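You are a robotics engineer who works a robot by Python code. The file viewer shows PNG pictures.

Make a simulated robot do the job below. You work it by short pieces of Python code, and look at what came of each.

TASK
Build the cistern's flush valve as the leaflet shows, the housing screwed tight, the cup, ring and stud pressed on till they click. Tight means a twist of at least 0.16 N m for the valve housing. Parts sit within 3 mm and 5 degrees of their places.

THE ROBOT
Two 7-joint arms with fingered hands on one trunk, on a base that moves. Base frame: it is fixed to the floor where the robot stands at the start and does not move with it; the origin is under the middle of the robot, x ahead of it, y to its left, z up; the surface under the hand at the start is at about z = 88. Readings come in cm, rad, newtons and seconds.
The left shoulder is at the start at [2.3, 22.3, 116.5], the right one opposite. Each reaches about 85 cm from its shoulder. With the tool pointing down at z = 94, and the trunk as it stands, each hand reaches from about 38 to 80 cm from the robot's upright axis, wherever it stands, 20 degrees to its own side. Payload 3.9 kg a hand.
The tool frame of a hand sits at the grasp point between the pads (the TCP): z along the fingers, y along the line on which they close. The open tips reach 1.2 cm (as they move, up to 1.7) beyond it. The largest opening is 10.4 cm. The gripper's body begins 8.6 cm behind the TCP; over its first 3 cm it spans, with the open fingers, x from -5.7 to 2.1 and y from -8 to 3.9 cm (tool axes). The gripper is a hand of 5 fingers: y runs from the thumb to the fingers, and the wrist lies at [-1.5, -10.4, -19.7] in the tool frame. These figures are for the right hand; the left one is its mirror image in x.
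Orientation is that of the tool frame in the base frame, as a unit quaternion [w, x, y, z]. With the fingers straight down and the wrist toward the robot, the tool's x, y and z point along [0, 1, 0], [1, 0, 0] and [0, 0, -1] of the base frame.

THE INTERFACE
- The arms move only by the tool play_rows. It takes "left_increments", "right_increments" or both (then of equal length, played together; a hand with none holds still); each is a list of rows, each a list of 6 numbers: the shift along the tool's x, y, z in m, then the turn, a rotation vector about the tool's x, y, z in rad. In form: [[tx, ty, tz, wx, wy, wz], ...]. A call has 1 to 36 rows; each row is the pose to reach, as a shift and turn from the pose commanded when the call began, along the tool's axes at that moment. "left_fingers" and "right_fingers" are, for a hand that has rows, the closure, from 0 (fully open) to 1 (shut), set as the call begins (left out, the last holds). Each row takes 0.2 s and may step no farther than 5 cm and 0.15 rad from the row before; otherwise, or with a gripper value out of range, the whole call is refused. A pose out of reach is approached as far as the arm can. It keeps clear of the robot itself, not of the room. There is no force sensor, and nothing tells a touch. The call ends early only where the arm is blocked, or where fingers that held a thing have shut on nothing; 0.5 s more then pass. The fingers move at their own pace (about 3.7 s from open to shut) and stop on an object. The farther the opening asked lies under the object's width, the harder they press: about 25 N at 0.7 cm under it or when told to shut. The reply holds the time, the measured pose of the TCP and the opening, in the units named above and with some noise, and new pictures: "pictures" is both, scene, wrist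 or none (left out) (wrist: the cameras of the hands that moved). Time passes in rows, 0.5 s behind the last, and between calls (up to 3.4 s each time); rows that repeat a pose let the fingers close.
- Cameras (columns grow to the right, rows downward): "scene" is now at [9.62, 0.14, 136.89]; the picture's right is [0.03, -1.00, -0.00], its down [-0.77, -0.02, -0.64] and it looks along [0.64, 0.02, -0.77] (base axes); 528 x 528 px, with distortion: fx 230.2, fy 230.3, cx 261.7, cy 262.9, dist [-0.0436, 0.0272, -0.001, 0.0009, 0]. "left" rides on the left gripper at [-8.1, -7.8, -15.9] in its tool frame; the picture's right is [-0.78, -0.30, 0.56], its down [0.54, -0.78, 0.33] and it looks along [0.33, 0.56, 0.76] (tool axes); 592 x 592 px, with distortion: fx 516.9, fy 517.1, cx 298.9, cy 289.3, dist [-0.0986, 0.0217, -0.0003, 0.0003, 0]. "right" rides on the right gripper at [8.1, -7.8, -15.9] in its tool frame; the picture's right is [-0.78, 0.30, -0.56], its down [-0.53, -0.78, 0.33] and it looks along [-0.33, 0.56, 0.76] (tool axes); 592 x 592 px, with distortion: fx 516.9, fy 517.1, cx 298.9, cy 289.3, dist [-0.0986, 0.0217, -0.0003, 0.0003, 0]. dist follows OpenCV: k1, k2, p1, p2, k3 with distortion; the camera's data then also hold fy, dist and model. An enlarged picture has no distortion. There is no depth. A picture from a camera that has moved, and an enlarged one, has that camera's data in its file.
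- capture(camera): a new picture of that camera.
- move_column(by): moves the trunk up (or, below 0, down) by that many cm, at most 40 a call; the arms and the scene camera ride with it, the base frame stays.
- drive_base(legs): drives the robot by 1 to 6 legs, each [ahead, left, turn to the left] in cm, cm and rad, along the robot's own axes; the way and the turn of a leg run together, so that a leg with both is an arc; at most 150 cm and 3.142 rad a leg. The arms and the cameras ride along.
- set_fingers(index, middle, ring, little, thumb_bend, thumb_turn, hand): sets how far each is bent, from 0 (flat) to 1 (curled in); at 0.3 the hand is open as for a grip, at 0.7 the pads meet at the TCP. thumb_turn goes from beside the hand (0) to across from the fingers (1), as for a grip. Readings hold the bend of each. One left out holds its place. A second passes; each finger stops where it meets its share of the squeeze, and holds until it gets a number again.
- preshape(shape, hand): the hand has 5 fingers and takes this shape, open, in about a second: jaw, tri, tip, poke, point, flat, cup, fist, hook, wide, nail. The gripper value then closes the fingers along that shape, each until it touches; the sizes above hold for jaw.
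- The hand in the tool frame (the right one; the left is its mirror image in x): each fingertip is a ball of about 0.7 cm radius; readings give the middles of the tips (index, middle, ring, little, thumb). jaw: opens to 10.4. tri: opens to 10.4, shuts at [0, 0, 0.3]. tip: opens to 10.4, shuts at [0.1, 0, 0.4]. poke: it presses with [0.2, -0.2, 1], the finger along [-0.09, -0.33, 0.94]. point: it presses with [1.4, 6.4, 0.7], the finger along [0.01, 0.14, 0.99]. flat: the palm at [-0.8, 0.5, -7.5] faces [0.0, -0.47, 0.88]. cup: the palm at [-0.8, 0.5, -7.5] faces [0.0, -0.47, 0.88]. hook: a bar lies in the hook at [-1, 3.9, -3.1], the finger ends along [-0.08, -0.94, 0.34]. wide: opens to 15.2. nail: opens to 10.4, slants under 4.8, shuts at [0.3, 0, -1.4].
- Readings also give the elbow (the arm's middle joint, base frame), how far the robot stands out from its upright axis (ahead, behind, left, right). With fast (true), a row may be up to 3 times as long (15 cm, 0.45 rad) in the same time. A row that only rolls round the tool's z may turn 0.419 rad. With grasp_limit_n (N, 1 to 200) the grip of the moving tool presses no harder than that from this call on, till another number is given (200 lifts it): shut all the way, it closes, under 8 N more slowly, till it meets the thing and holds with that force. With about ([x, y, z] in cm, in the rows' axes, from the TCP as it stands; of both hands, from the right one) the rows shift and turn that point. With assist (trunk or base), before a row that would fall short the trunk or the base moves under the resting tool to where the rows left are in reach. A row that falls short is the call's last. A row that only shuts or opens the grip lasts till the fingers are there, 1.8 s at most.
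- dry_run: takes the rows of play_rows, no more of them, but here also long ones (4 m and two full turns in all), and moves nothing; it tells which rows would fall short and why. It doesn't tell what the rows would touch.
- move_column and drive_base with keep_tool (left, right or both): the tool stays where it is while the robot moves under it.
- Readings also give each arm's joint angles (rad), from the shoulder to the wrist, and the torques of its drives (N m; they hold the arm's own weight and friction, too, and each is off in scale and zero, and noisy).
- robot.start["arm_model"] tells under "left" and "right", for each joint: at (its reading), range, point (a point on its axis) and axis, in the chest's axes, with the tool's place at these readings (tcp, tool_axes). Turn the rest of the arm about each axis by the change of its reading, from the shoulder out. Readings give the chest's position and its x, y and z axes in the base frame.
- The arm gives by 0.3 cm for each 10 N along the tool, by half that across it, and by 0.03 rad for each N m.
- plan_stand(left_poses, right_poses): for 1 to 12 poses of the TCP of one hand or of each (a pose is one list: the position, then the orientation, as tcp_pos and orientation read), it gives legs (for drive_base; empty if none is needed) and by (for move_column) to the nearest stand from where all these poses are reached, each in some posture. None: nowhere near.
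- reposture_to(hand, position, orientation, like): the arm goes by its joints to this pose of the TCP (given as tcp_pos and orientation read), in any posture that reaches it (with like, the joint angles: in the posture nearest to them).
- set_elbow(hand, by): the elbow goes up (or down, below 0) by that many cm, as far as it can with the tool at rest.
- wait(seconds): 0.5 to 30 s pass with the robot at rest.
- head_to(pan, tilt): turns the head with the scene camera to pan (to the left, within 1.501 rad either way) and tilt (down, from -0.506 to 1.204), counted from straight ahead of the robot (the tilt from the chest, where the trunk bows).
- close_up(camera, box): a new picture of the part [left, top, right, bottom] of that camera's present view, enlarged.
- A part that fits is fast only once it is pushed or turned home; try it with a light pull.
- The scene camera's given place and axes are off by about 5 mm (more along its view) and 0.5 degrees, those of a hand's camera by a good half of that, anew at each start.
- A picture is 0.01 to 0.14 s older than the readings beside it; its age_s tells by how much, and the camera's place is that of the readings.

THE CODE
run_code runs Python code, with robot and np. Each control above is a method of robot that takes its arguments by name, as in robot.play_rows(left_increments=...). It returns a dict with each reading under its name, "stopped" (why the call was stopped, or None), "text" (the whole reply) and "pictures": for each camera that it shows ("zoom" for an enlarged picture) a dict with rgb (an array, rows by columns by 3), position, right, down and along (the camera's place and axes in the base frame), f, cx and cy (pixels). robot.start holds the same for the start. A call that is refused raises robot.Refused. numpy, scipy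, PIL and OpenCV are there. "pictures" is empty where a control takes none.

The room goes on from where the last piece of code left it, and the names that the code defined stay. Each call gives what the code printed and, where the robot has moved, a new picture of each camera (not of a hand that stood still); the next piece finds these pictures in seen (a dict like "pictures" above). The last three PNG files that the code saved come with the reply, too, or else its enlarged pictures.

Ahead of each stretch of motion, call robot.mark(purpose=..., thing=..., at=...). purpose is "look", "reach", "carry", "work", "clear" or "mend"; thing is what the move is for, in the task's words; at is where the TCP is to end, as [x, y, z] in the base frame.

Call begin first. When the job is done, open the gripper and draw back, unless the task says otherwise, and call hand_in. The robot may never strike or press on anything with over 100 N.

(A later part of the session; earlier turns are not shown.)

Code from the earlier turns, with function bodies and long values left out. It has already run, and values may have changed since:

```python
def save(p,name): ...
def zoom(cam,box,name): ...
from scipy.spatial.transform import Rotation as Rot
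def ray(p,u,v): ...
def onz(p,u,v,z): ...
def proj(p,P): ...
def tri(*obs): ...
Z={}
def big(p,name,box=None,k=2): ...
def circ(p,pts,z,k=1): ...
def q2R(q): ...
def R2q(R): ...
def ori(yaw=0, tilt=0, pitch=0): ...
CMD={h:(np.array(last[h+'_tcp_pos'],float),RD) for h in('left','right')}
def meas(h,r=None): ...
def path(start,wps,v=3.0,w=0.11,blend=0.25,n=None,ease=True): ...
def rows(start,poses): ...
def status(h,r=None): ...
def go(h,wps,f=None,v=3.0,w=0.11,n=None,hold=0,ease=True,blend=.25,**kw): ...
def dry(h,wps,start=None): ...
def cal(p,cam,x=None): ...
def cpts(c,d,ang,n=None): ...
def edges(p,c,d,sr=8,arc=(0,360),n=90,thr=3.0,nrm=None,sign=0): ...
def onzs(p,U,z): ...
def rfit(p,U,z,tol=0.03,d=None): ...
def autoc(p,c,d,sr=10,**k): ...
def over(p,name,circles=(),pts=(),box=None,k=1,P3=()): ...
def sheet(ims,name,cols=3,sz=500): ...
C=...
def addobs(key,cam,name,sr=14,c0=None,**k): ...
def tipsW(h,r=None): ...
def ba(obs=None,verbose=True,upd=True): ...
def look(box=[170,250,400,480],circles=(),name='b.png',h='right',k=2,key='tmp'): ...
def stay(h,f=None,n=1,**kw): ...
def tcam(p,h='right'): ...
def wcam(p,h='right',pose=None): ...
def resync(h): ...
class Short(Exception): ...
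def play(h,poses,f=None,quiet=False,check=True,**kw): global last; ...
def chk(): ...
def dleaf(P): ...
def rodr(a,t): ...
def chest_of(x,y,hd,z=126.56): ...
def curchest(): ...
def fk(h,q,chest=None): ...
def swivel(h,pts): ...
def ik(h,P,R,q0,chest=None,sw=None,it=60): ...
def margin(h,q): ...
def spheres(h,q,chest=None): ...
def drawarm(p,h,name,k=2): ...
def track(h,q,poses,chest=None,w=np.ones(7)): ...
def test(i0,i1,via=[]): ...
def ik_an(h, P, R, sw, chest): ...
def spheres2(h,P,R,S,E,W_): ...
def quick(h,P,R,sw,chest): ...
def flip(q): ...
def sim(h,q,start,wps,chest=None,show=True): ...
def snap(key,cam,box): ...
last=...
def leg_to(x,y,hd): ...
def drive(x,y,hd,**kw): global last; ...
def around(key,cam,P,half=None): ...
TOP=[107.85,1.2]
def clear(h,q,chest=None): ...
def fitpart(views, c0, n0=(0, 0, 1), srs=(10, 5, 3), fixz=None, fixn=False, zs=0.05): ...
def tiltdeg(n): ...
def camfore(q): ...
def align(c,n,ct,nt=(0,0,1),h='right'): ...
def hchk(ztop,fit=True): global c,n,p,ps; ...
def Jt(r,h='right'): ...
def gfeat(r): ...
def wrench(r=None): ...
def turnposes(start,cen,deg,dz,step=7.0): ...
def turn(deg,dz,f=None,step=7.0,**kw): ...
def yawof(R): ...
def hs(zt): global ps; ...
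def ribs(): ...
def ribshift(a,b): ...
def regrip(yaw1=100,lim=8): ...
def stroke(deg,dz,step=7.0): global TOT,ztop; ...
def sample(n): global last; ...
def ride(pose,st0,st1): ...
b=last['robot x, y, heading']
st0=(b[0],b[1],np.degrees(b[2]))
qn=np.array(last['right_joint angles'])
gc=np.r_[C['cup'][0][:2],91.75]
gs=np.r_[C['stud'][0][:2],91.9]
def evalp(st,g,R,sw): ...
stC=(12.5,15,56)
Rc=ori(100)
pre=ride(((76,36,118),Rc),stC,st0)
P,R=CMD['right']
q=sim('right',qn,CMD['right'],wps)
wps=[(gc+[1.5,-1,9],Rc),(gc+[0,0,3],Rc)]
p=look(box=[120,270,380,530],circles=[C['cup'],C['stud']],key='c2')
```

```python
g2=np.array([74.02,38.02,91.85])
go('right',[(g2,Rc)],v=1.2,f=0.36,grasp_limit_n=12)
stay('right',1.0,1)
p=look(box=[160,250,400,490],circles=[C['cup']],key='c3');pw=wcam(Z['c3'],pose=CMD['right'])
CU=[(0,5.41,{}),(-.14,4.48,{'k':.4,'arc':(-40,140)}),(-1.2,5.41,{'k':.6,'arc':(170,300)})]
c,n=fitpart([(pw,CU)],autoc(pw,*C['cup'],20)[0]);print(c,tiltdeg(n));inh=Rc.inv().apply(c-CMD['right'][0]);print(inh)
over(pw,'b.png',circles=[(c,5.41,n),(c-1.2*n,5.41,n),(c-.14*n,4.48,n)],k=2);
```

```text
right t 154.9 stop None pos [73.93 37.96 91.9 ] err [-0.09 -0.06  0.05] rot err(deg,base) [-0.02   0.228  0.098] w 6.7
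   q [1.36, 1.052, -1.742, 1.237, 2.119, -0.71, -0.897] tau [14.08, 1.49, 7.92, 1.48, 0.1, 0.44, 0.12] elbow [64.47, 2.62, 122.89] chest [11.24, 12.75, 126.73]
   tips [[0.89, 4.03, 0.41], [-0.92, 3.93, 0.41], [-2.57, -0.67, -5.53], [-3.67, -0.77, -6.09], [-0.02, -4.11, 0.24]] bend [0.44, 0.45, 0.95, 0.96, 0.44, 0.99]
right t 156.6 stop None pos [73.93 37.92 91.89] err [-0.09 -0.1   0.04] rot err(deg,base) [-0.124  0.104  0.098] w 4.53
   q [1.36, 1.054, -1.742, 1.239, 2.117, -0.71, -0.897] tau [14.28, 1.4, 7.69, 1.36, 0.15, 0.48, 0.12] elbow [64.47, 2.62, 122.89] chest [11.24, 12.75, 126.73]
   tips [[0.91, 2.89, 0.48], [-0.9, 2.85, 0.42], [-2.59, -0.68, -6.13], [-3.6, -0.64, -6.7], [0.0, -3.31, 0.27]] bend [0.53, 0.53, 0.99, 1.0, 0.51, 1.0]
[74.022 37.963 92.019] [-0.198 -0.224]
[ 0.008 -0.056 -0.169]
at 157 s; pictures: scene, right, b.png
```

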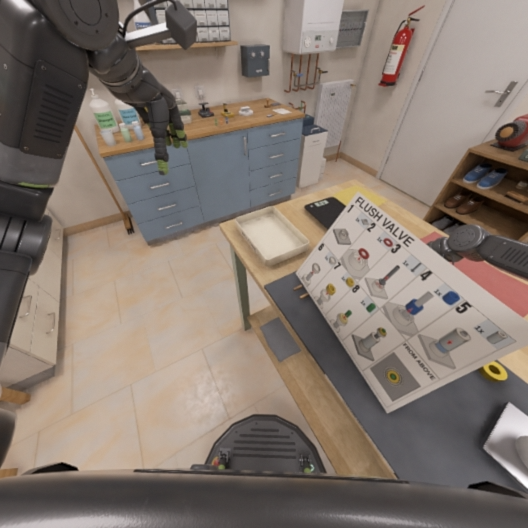

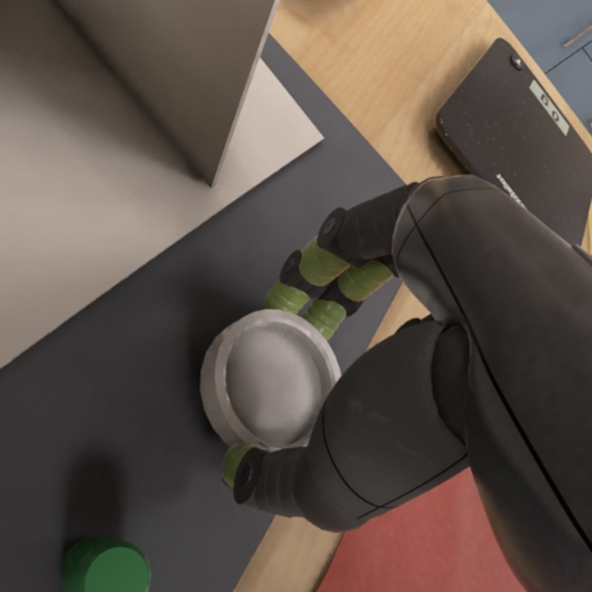

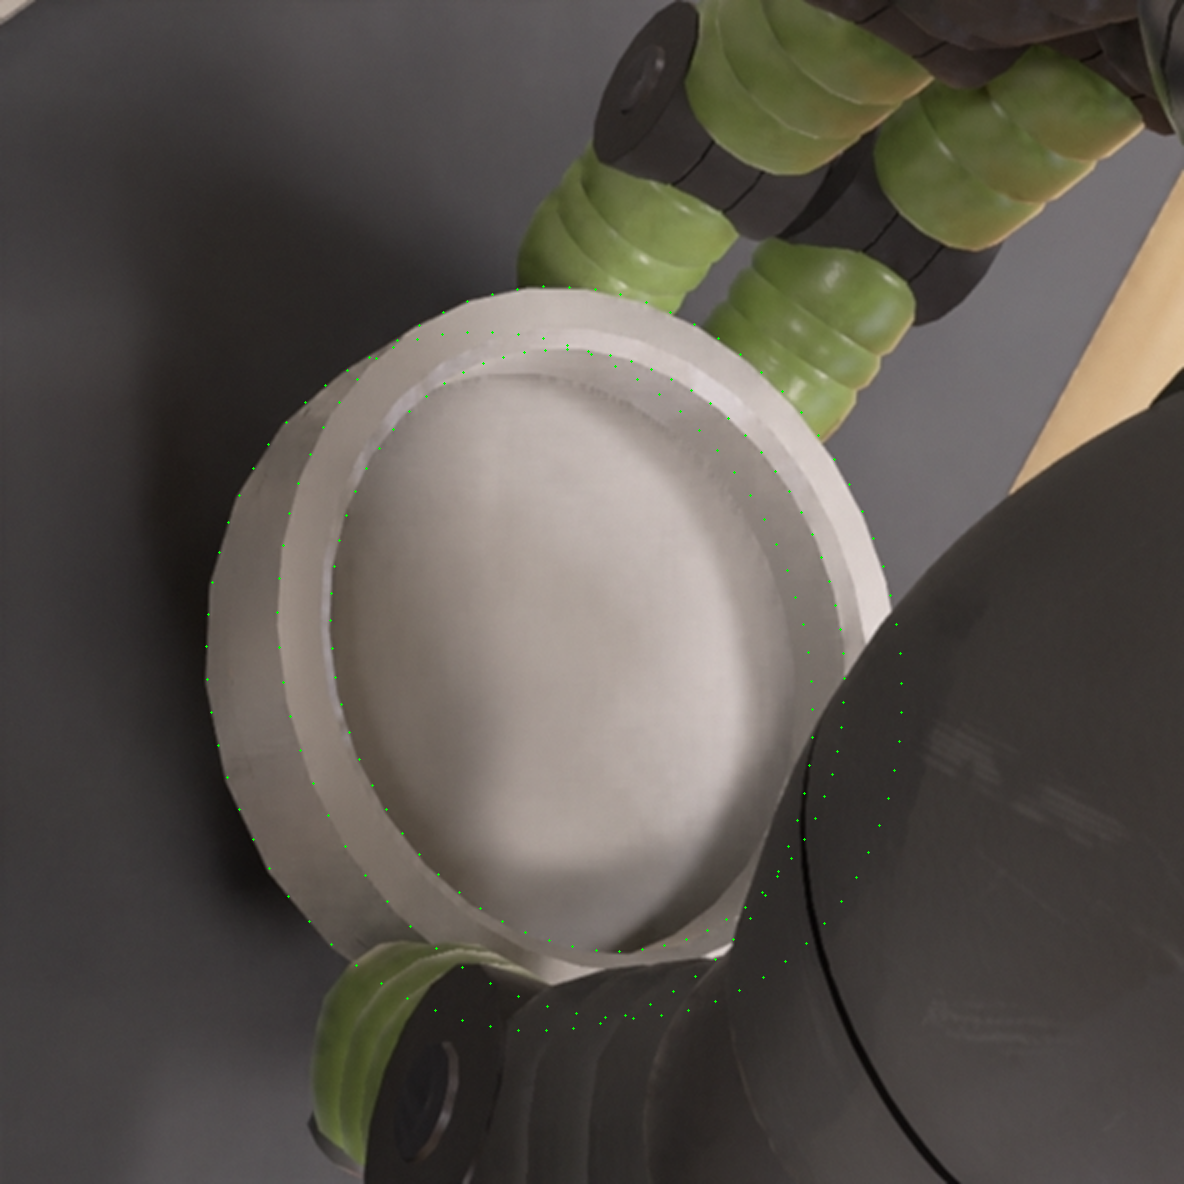

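```python
b=last['robot x, y, heading'];st0=(b[0],b[1],np.degrees(b[2]));stF=(12.8,11,35)
sx=C['stop2'][0][:2];Ra=ori(75)
wps=[(g2+[1.5,-1,9],Rc),((74.5,24,116),ori(98))]
q=sim('right',last['right_joint angles'],CMD['right'],wps);print([clear('right',q,chest_of(*(np.array(st0)+(np.array(stF)-st0)*t))) for t in np.linspace(0,1,4)])
after=ride((np.array(wps[-1][0]),wps[-1][1]),st0,stF);print(after[0])
gy=np.r_[C['yel'][0][:2],90.9];ch=chest_of(*stF)
q=sim('right',q,after,[(np.r_[sx,113],Ra),(np.r_[sx,109],Ra),(np.r_[sx,113],Ra)],ch);TOP[:]=[109.5,2.7]
q=sim('right',q,(np.r_[sx,113],Ra),[(gy+[0,0,18],ori(60)),(gy,ori(60)),(gy+[0,0,20],ori(60)),(np.r_[sx,113],Ra)],ch);TOP[:]=[110.4,2.7]
q=sim('right',q,(np.r_[sx,113],Ra),[((74,15,113),Rc),(gs+[1.5,-1,9],Rc),(gs,Rc)],ch);TOP[:]=[107.85,1.2]
robot.mark(purpose='carry',thing='cup',at=[60.48,-4.3,109])
go('right',wps,v=2.5,blend=.4)
drive(*stF)
```

```text
[ 75.52  37.02 100.85] q [ 1.54  1.12 -1.73  1.28  2.07 -0.89 -0.81] sw 8 err 0.0 minclear (4.1, 'cam') margin (0.75, 5)
   [ 74.5  24.  116. ] q [ 1.87  1.48 -1.61  1.56  1.98 -1.3  -0.65] sw -10 err 0.0 minclear (5.5, 'cam') margin (0.7, 6)
[(9.2, 'fing'), (12.2, 'fing'), (14.2, 'fing'), (16.4, 'fing')]
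[ 73.551  -2.947 116.   ]
   [ 60.473  -4.321 113.   ] q [ 1.87  1.84 -1.6   2.11  1.9  -1.24 -0.42] sw -12 err 0.0 minclear (9.9, 'fing') margin (0.4, 4)
   [ 60.473  -4.321 109.   ] q [ 1.83  1.86 -1.7   2.13  1.85 -1.13 -0.47] sw -7 err 0.0 minclear (10.3, 'fing') margin (0.38, 4)
   [ 60.473  -4.321 113.   ] q [ 1.87  1.84 -1.6   2.11  1.9  -1.24 -0.42] sw -12 err 0.0 minclear (9.9, 'fing') margin (0.39, 4)
   [ 71.103   7.08  108.9  ] q [ 1.76  1.4  -1.72  1.85  1.6  -0.95  0.02] sw 0 err 0.0 minclear (8.6, 'fing') margin (0.42, 4)
   [71.103  7.08  90.9  ] q [ 1.43  1.29 -1.92  1.72  1.4  -0.46  0.07] sw 18 err 0.0 minclear (0.0, 'fore-stem') margin (0.64, 3)
   [ 71.103   7.08  110.9  ] q [ 1.8   1.39 -1.7   1.85  1.62 -1.    0.02] sw -2 err 0.0 minclear (1.0, 'fore-stem') margin (0.65, 3)
   [ 60.473  -4.321 113.   ] q [ 1.89  1.84 -1.61  2.11  1.9  -1.25 -0.42] sw -12 err 0.0 minclear (8.6, 'fing') margin (0.4, 4)
   [ 74  15 113] q [ 1.75  1.01 -1.66  1.3   2.15 -1.24 -0.91] sw 0 err 0.0 minclear (6.5, 'fing') margin (0.43, 4)
   [ 74.221  28.727 100.9  ] q [ 1.52  0.63 -1.69  0.99  2.14 -1.   -0.97] sw 7 err 0.0 minclear (5.2, 'cam') margin (0.72, 5)
   [72.721 29.727 91.9  ] q [ 1.36  0.57 -1.69  0.93  2.14 -0.86 -1.05] sw 8 err 0.0 minclear (4.3, 'cam') margin (0.72, 5)
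right t 160.0 stop None pos [ 74.52  23.87 115.97] err [ 0.02 -0.13 -0.03] rot err(deg,base) [ 0.09   0.351 -0.204] w 4.51
   q [1.815, 1.485, -1.55, 1.566, 1.977, -1.312, -0.646] tau [9.02, -4.78, 8.77, 1.04, 0.23, 0.54, 0.07] elbow [61.14, -10.89, 127.87] chest [11.23, 12.6, 126.69]
   tips [[0.91, 2.89, 0.48], [-0.9, 2.85, 0.42], [-2.4, -0.48, -6.4], [-3.64, -0.64, -7.12], [0.0, -3.31, 0.27]] bend [0.53, 0.53, 1.0, 1.0, 0.52, 1.0]
leg [-2.9791322216723084, -2.9228582497501723, -0.3681347618019847] now [12.61  11.44   0.605] 34.66394660541481 None
right t 162.0 stop None pos [ 73.45  -3.12 115.94] err [ 0.172 -0.257 -0.06 ] rot err(deg,base) [0.241 0.087 0.103] w 4.51
   q [1.813, 1.487, -1.55, 1.567, 1.977, -1.309, -0.648] tau [9.08, -4.82, 8.64, 1.47, 0.13, 0.68, 0.15] elbow [48.74, -30.75, 127.9] chest [10.42, 9.26, 126.75]
   tips [[0.91, 2.89, 0.48], [-0.9, 2.85, 0.42], [-2.4, -0.48, -6.4], [-3.64, -0.64, -7.12], [0.0, -3.31, 0.27]] bend [0.53, 0.53, 1.0, 1.0, 0.52, 1.0]
right_elbow: [48.74, -30.75, 127.9]
trunk travel left (down, up): [-38.1, 1.0]
robot x, y, heading: [12.61, 11.44, 0.605]
stands out: [58.7, 30.9, 45.2, 61.2]
chest position: [10.42, 9.26, 126.75]
chest axes: [[0.82, 0.5724, -0.0016], [-0.5724, 0.82, 0.0019], [0.0024, -0.0007, 1.0]]
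head pan, tilt: [0.026, 0.829]
at 162 s; pictures: scene, right, left
```

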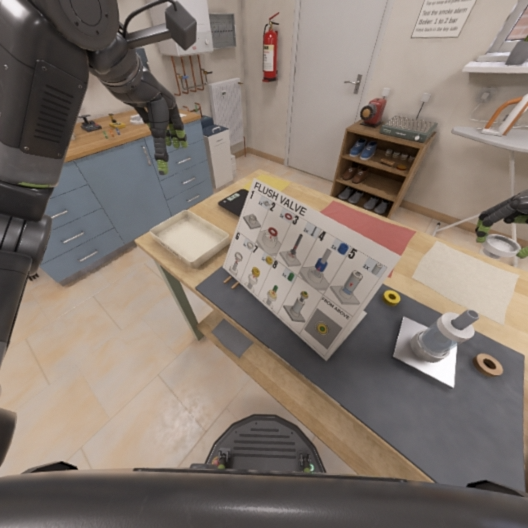

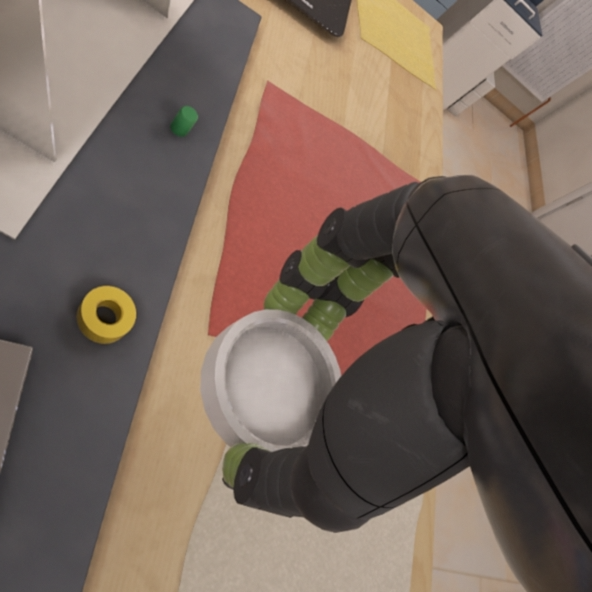

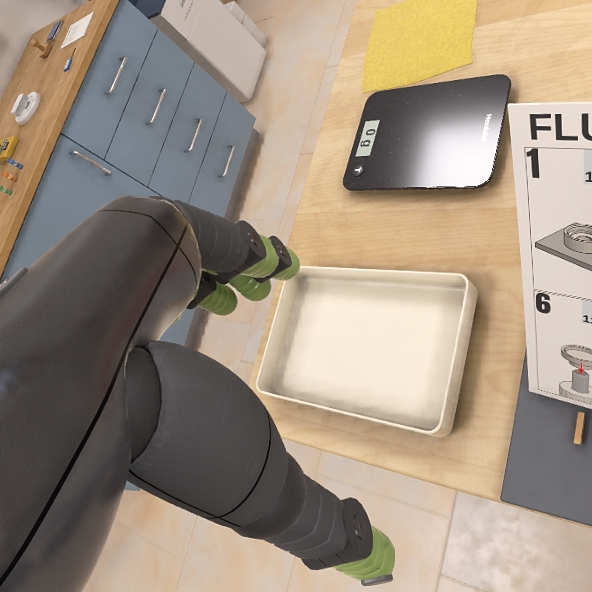

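```python
CMD['right']=(np.array([73.43,-3.1,115.96]),Rot.from_rotvec(np.radians([.15,.15,0]))*CMD['right'][1])
C['htop2']=(np.array([60.5,-4.24,103.26]),5.825)
SB_=[430,270,518,358]
ps=snap('k0','scene',SB_);print(autoc(ps,*C['stop2'],8,sign=1)[:2],autoc(ps,*C['htop2'],8)[:2]);over(ps,'c.png',circles=[C['stop2'],C['htop2']],k=2)
go('right',[(np.r_[sx+[0,.05],116],Ra)],v=2.5,hold=1)
P,R=CMD['right'];c0=P+R.apply(inh)
p=look(box=[90,270,360,540],circles=[C['stop2'],C['htop2'],(c0,5.41)],key='k1');pw=wcam(Z['k1'],pose=CMD['right'])
c,n=fitpart([(pw,[(0,5.41,{}),(-.14,4.48,{'k':.4,'arc':(-65,115)}),(-1.2,5.41,{'k':.6,'arc':(145,275)})])],c0);print('cup',c,tiltdeg(n))
for q_ in (p,pw):print(autoc(q_,*C['stop2'],14,sign=1)[:2],autoc(q_,*C['htop2'],12)[:2])
```

```text
(array([ 60.502,  -4.383, 107.851]), np.float64(1.5984791435287549)) (array([ 60.497,  -4.31 , 103.26 ]), np.float64(5.841020378767988))
right t 164.0 stop None pos [ 60.46  -4.28 115.94] err [-0.013 -0.009 -0.06 ] rot err(deg,base) [ 0.084 -0.242  0.295] w 4.49
   q [1.813, 1.801, -1.454, 2.096, 1.941, -1.297, -0.384] tau [3.38, -4.44, 7.46, 0.32, 0.13, 0.63, 0.11] elbow [40.17, -36.39, 125.81] chest [10.29, 9.2, 126.64]
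   tips [[0.74, 2.9, 0.45], [-0.9, 2.85, 0.42], [-2.49, -0.44, -6.52], [-3.64, -0.64, -7.12], [0.04, -3.31, 0.24]] bend [0.53, 0.53, 1.0, 1.0, 0.52, 1.0]
cup [ 60.42   -4.32  116.159] [-1.112  0.233]
(array([ 60.562,  -4.179, 107.851]), np.float64(1.5748506312063695)) (array([ 60.573,  -4.103, 103.26 ]), np.float64(5.856798189490811))
(array([ 60.452,  -4.127, 107.851]), np.float64(1.5749130098235324)) (array([ 60.428,  -4.074, 103.26 ]), np.float64(5.856041917372166))
at 164 s; pictures: scene, right, c.png, b.png
```

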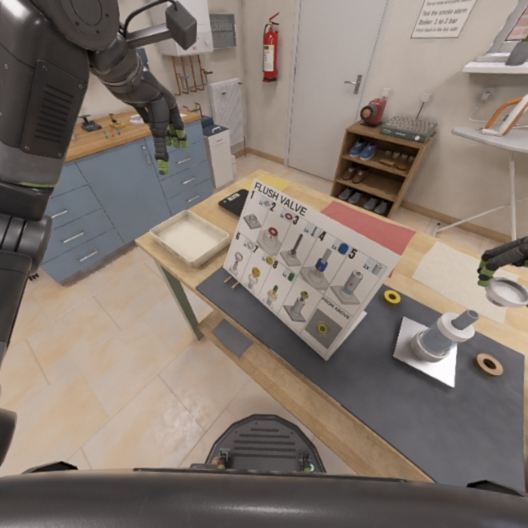

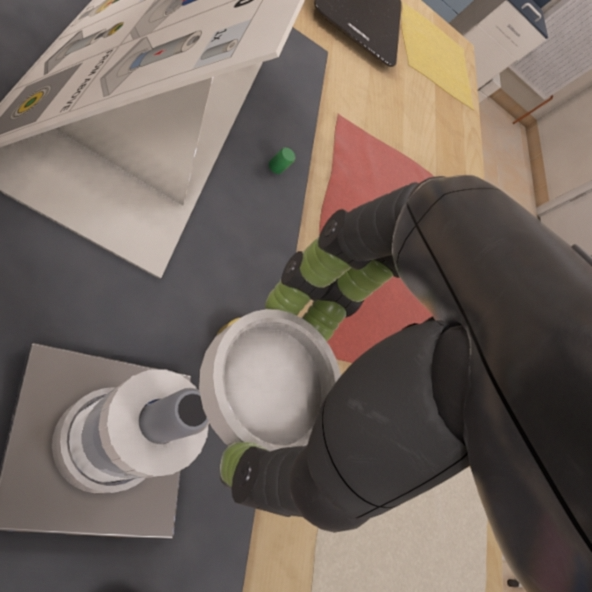

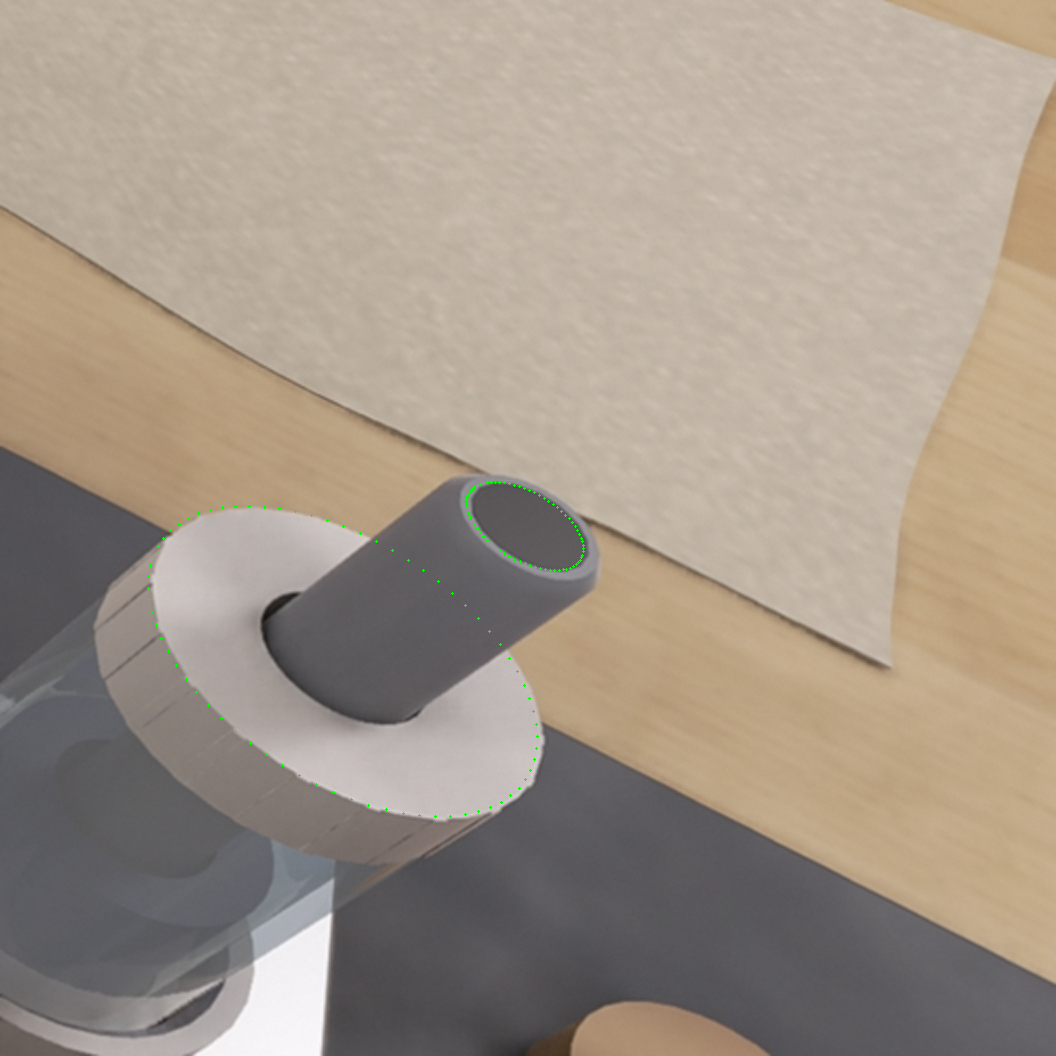

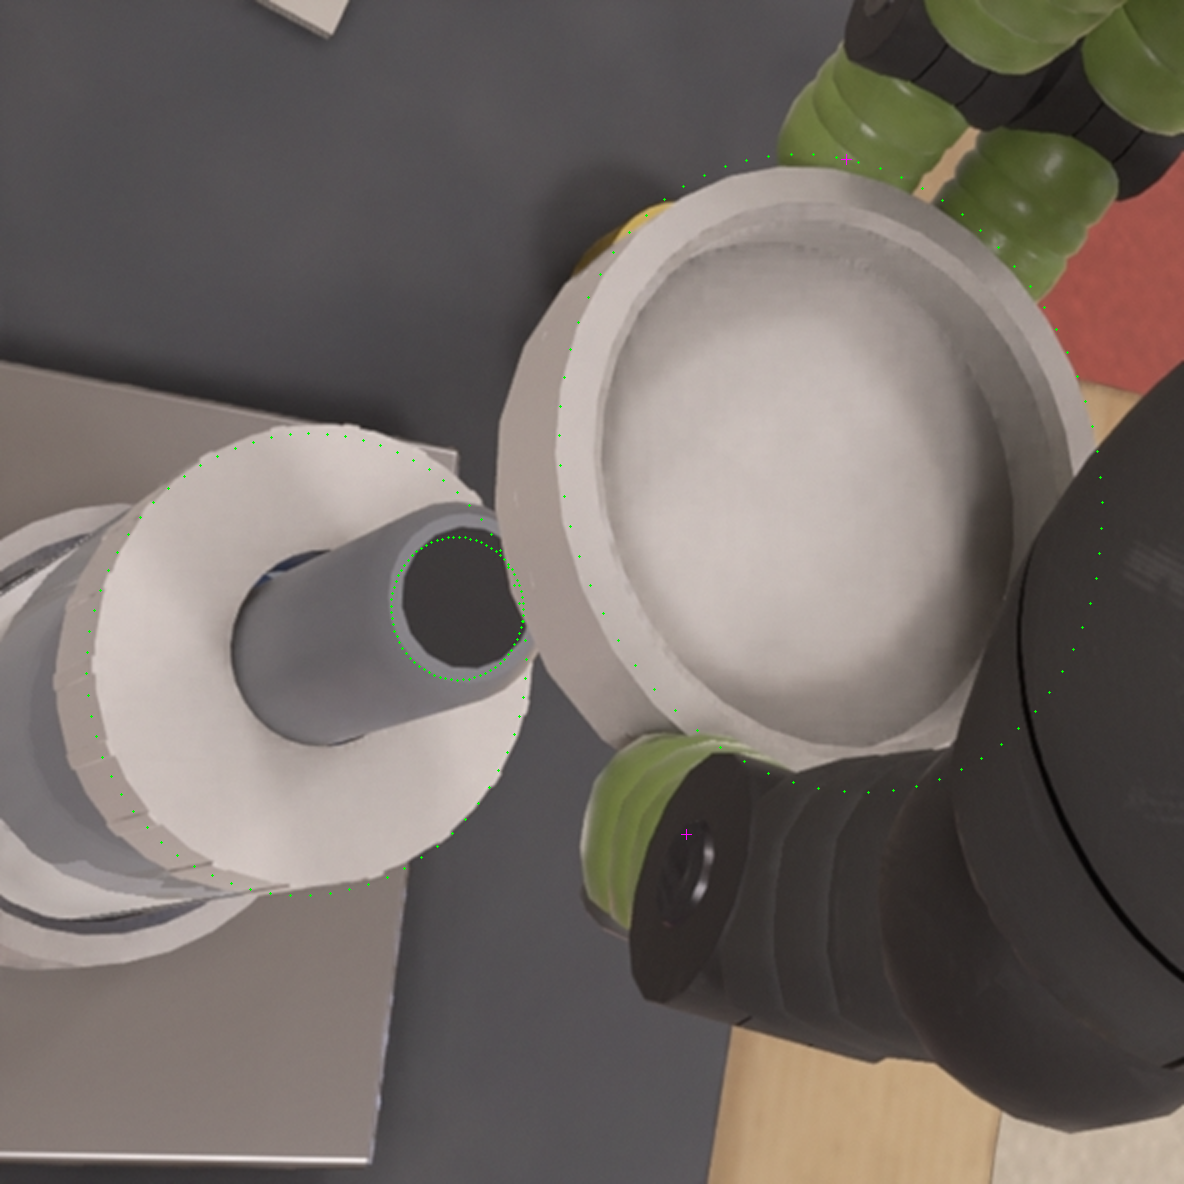

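```python
Pn,Rn=align(c,n,[60.46,-4.2,111.2])
go('right',[(Pn,Rn)],v=1.2,hold=1)
CUW=[(0,5.41,{}),(-.14,4.48,{'k':.4,'arc':(-65,115)}),(-1.2,5.41,{'k':.6,'arc':(145,275)})]
CUS=[(0,5.41,{'k':.6}),(-.14,4.48,{'k':.3,'arc':(-100,50)}),(-1.2,5.41,{'k':.4,'arc':(100,215)})]
def cupchk(c0=None):
    global p,pw,ps,c,n
    P,R=CMD['right'];Pm,Rm=meas('right');c0=Pm+Rm.apply(inh) if c0 is None else np.array(c0,float)
    snap('k1','right',[110,270,370,530]);pw=wcam(Z['k1'],pose=(Pm,Rm));ps=snap('k1s','scene',[440,262,528,350])
    c,n=fitpart([(pw,CUW)],c0);hw,_=fitpart([(pw,[(0,5.83,{'arc':(110,290)})])],C['htop2'][0],fixn=True,fixz=103.26);print('wrist: cup',c,tiltdeg(n),'housing',hw,'rel',c-hw)
    c2,n2=fitpart([(ps,CUS)],c,n,fixz=103.26+c[2]-hw[2],zs=.005);h2=autoc(ps,*C['htop2'],6,arc=(40,270))[0];print('scene: cup',c2,tiltdeg(n2),'housing',h2,'rel',c2-h2)
    over(pw,'b.png',circles=[(c,5.41,n),(c-1.2*n,5.41,n),(hw,5.83)],k=2);over(ps,'a.png',circles=[(c2,5.41,n2),(c2-1.2*n2,5.41,n2),(c2-2.75*n2,3.17,n2),(h2,5.83)],k=2)
    return c-hw,c2-h2
r1,r2=cupchk();print(wrench())
```

```text
right t 165.5 stop None pos [ 60.42  -4.16 111.  ] err [-0.09  -0.011 -0.041] rot err(deg,base) [-0.209 -0.075  0.297] w 4.48
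   q [1.806, 1.829, -1.62, 2.117, 1.888, -1.171, -0.436] tau [3.09, -4.09, 7.7, 1.16, 0.04, 0.79, 0.12] elbow [39.54, -36.61, 125.06] chest [10.29, 9.26, 126.88]
   tips [[0.74, 2.9, 0.45], [-0.9, 2.85, 0.42], [-2.49, -0.44, -6.52], [-3.64, -0.64, -7.12], [0.08, -3.3, 0.25]] bend [0.53, 0.53, 1.0, 1.0, 0.52, 1.0]
wrist: cup [ 60.399  -4.217 111.17 ] [-0.029  0.388] housing [ 60.441  -4.14  103.269] rel [-0.042 -0.076  7.901]
scene: cup [ 60.443  -4.398 111.161] [0.239 0.44 ] housing [ 60.5    -4.296 103.26 ] rel [-0.057 -0.102  7.901]
[ 0.001 -0.303  0.687 -0.065  0.045  0.043]
at 166 s; pictures: scene, right, b.png, a.png
```

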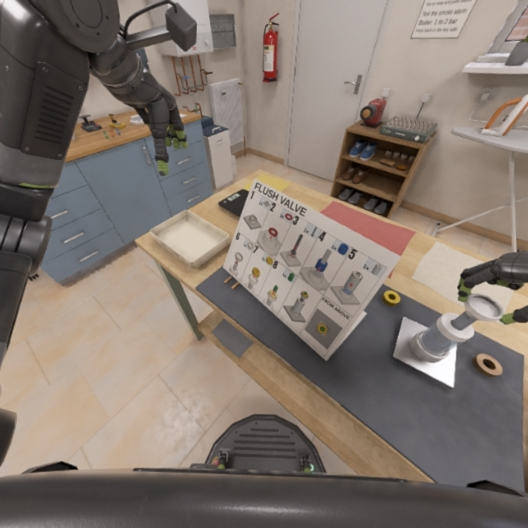

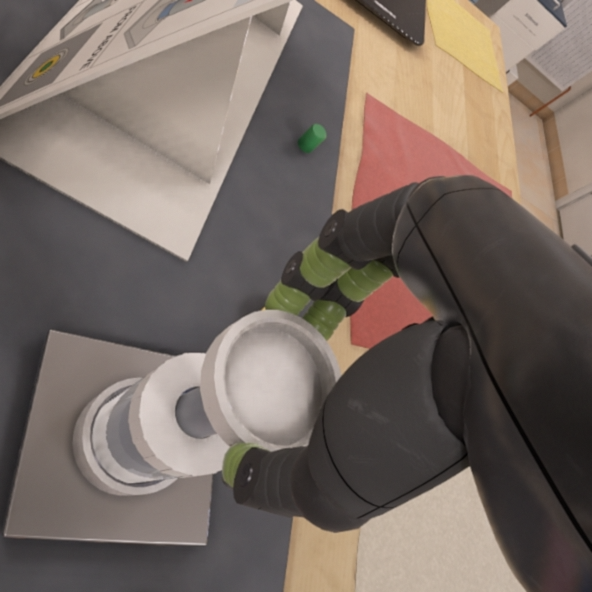

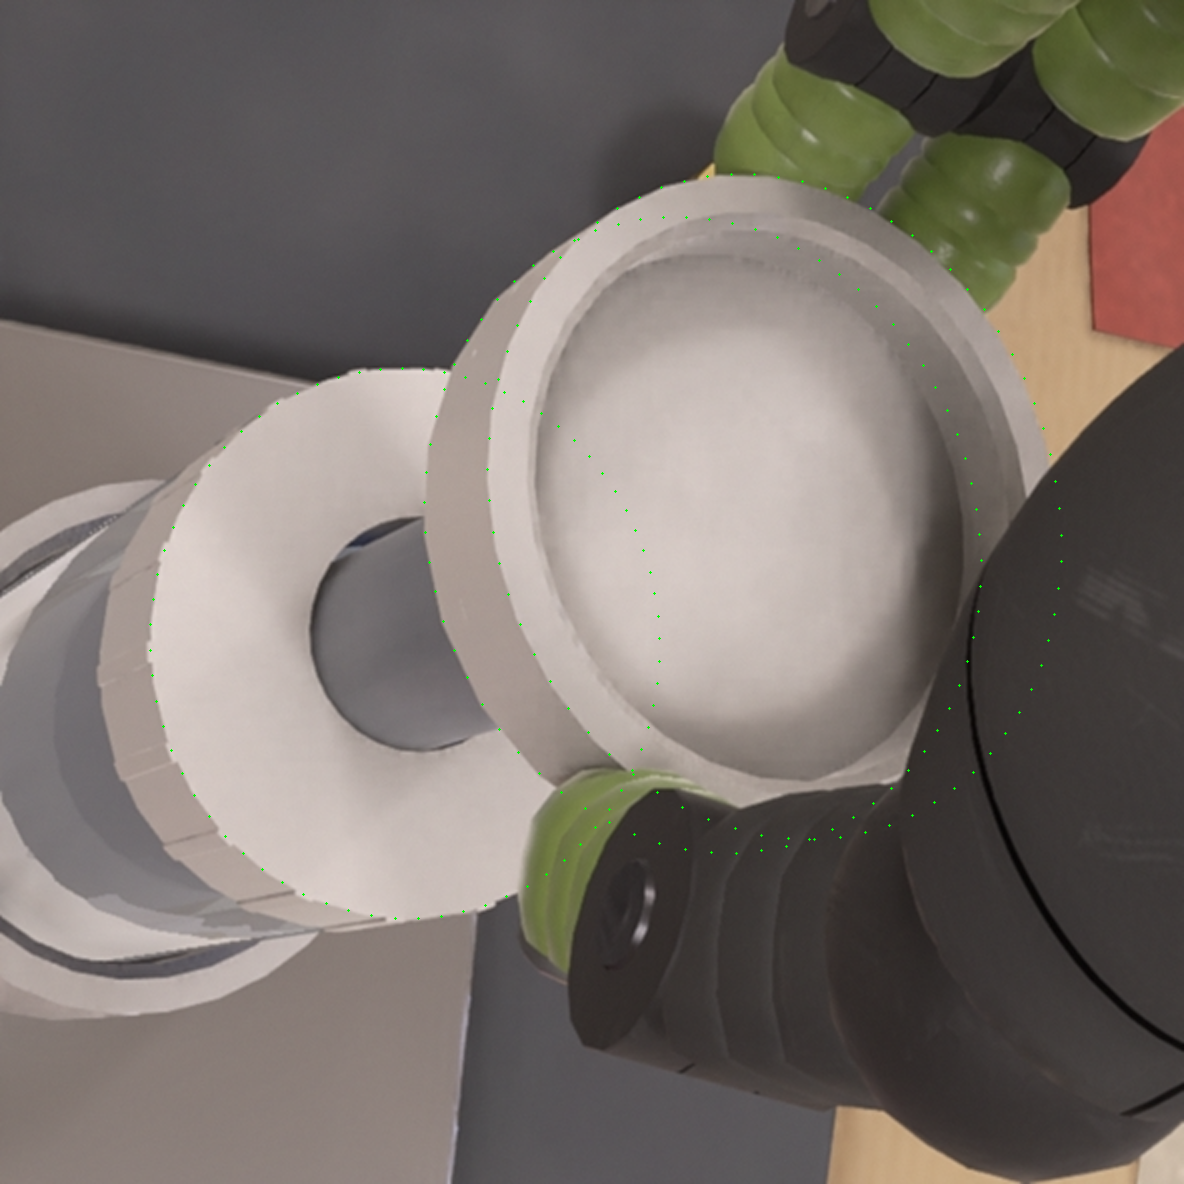

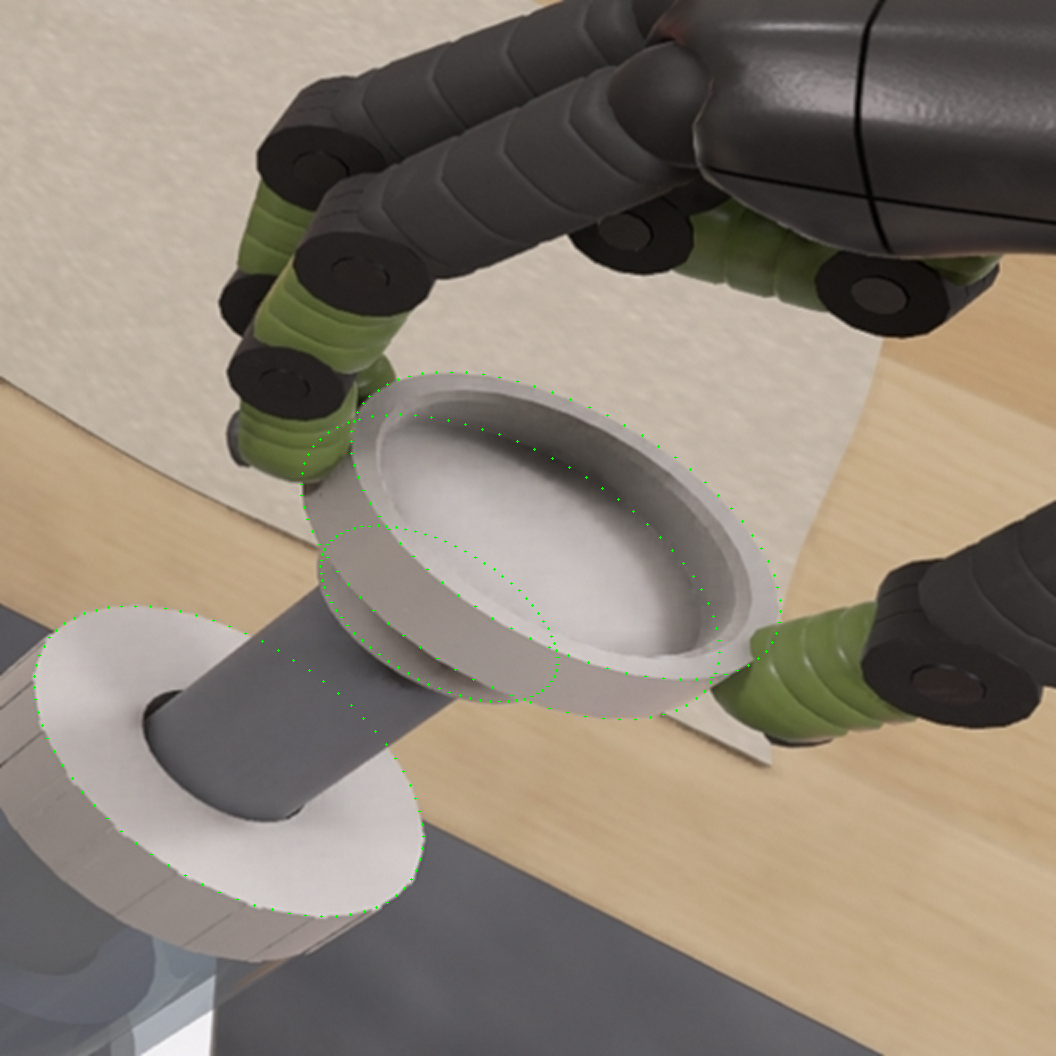

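```python
xy=CMD['right'][0][:2]+[.06,.04]
def step(z,quiet=True,**kw):
    go('right',[(np.r_[xy,z],CMD['right'][1])],v=0.4,quiet=True,**kw);w=wrench();T_=np.array(last['right_fingertips'])
    print('cmd',round(z,2),'pos',meas('right')[0],'F',np.round(w[:3],1),'w',last['right_width'],'tips',T_[[0,1,4]].round(2).tolist());return w
for z in (109.7,109.3,108.95,108.65):
    w=step(z)
    if w[2]>4:break
r1,r2=cupchk()
```

```text
cmd 109.7 pos [ 60.58  -4.15 109.63] F [-0.1 -0.   0.2] w 4.48 tips [[0.74, 2.9, 0.45], [-0.9, 2.85, 0.42], [0.08, -3.3, 0.25]]
cmd 109.3 pos [ 60.52  -4.18 109.27] F [0.7 1.1 1. ] w 4.48 tips [[0.74, 2.9, 0.45], [-0.9, 2.85, 0.42], [-0.14, -3.29, 0.34]]
cmd 108.95 pos [ 60.65  -4.2  109.05] F [-1.1 -0.7  2.5] w 4.52 tips [[0.74, 2.9, 0.45], [-0.9, 2.85, 0.42], [-0.14, -3.29, 0.34]]
cmd 108.65 pos [ 60.63  -4.14 108.87] F [-1.5 -0.5  5.3] w 4.49 tips [[0.74, 2.9, 0.45], [-0.9, 2.85, 0.42], [0.03, -3.29, 0.29]]
wrist: cup [ 60.633  -4.176 109.055] [ 0.021 -0.201] housing [ 60.575  -4.133 103.271] rel [ 0.058 -0.044  5.784]
scene: cup [ 60.656  -4.333 109.044] [-3.226 -2.901] housing [ 60.507  -4.304 103.26 ] rel [ 0.149 -0.029  5.784]
at 169 s; pictures: scene, right, b.png, a.png
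```

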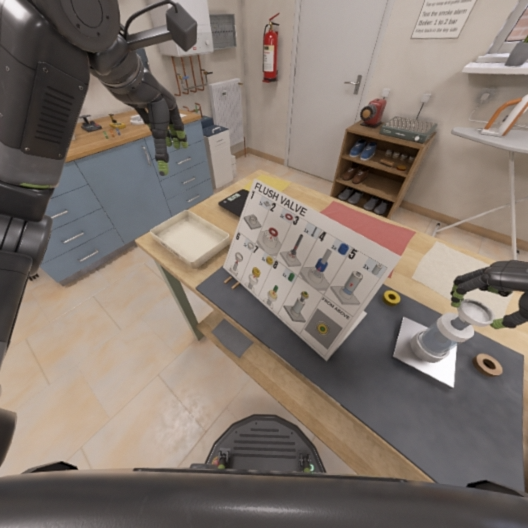

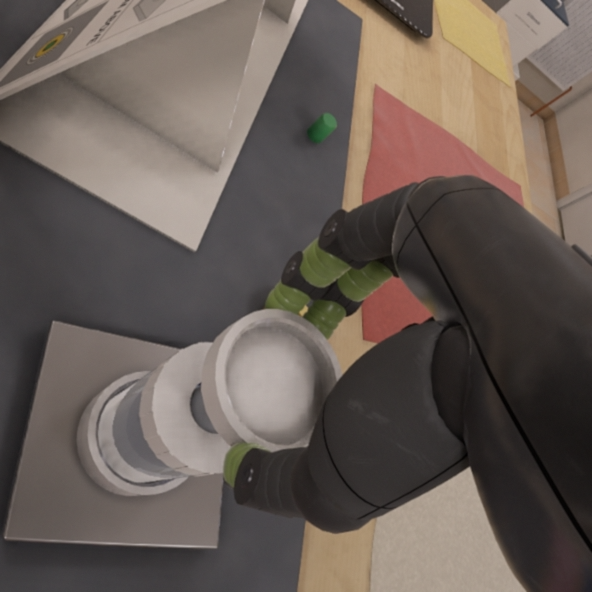

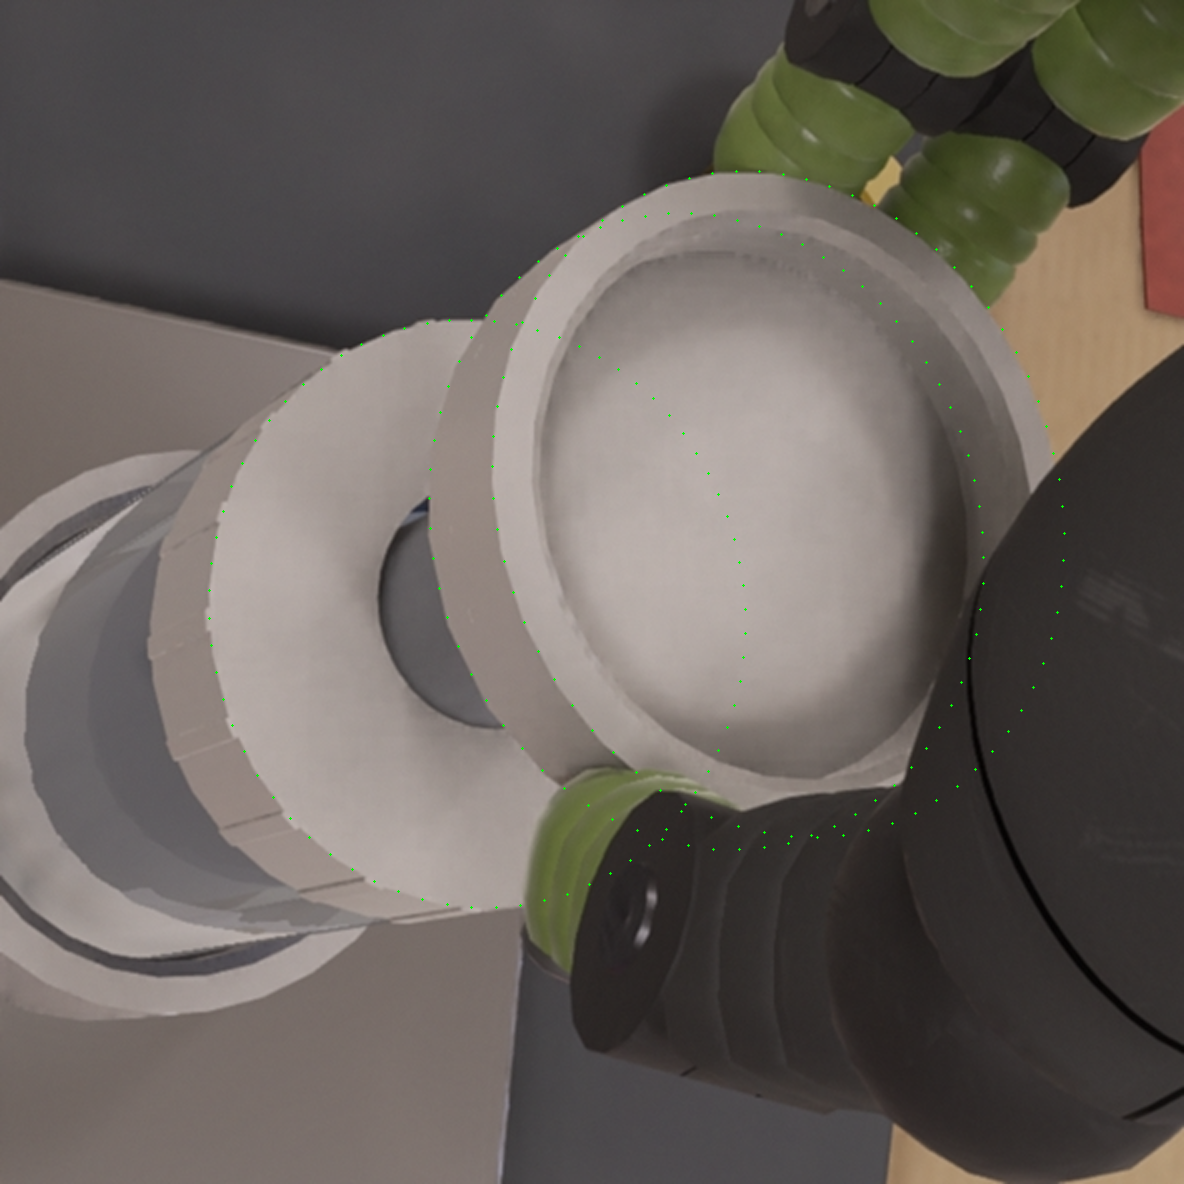

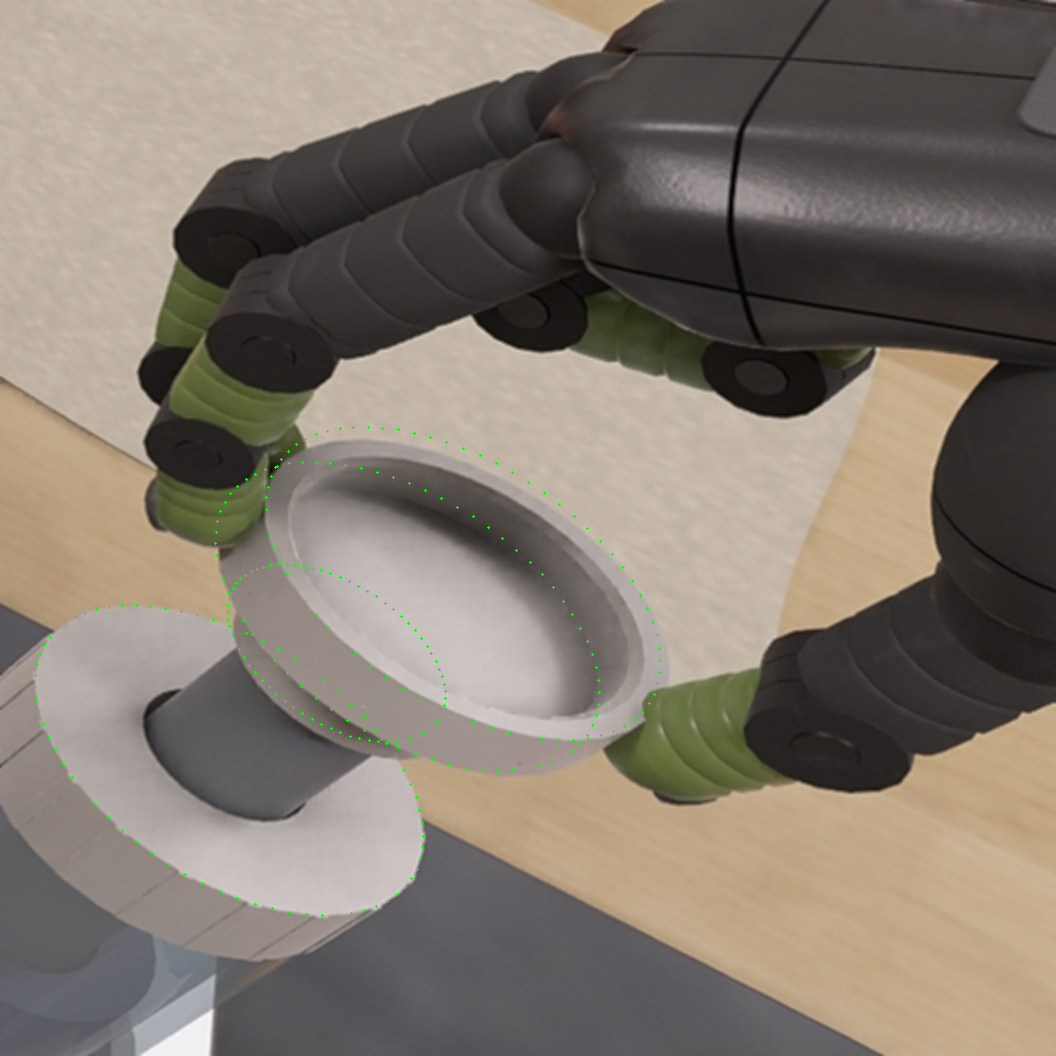

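```python
robot.mark(purpose='work',thing='cup',at=[60.55,-4.15,108.6])
def cupchk(c0=None):
    global p,pw,ps,c,n
    Pm,Rm=meas('right');c0=Pm+Rm.apply(inh) if c0 is None else np.array(c0,float)
    snap('k1','right',[110,270,370,530]);pw=wcam(Z['k1'],pose=(Pm,Rm));ps=snap('k1s','scene',[440,262,528,350])
    c,n=fitpart([(pw,CUW)],c0);hw,_=fitpart([(pw,[(0,5.83,{'arc':(110,290)})])],C['htop2'][0],fixn=True,fixz=103.26);print('wrist: cup',c,tiltdeg(n),'rel',c-hw,'in hand',Rm.inv().apply(c-Pm))
    h2=autoc(ps,*C['htop2'],6,arc=(40,270))[0];c2,n2=fitpart([(ps,CUS)],h2+c-hw,n,fixz=103.26+c[2]-hw[2],zs=.005);print('scene: cup',c2,tiltdeg(n2),'rel',c2-h2)
    over(pw,'b.png',circles=[(c,5.41,n),(c-1.2*n,5.41,n),(hw,5.83)],k=2);over(ps,'a.png',circles=[(c2,5.41,n2),(c2-1.2*n2,5.41,n2),(c2-2.75*n2,3.17,n2),(h2,5.83)],k=2)
    return c-hw,c2-h2
xy=xy+[-.05,0]
w=step(108.25,grasp_limit_n=22,f=1.0,hold=1);r1,r2=cupchk()
if np.abs(tiltdeg(n)).max()<3:
    w=step(107.75);r1,r2=cupchk()
```

```text
cmd 108.25 pos [ 60.56  -4.05 108.72] F [ 1.6 -0.3  9.8] w 4.33 tips [[0.85, 2.86, 0.39], [-0.91, 2.75, 0.25], [0.03, -3.29, 0.29]]
wrist: cup [ 60.54   -4.095 109.008] [-0.221 -0.519] rel [ 0.035 -0.012  5.741] in hand [ 0.012 -0.048 -0.288]
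scene: cup [ 60.581  -4.389 109.001] [-0.116  0.17 ] rel [ 0.069 -0.092  5.741]
cmd 107.75 pos [ 60.57  -4.06 108.49] F [ 0.4 -2.6 19.7] w 4.35 tips [[0.94, 2.77, 0.37], [-0.91, 2.75, 0.25], [0.03, -3.29, 0.29]]
wrist: cup [ 60.572  -4.103 108.829] [-0.041 -0.656] rel [0.076 0.068 5.572] in hand [-0.009 -0.041 -0.339]
scene: cup [ 60.679  -4.332 108.831] [ 1.394 -3.61 ] rel [ 0.172 -0.032  5.571]
at 170 s; pictures: scene, b.png, a.png
```

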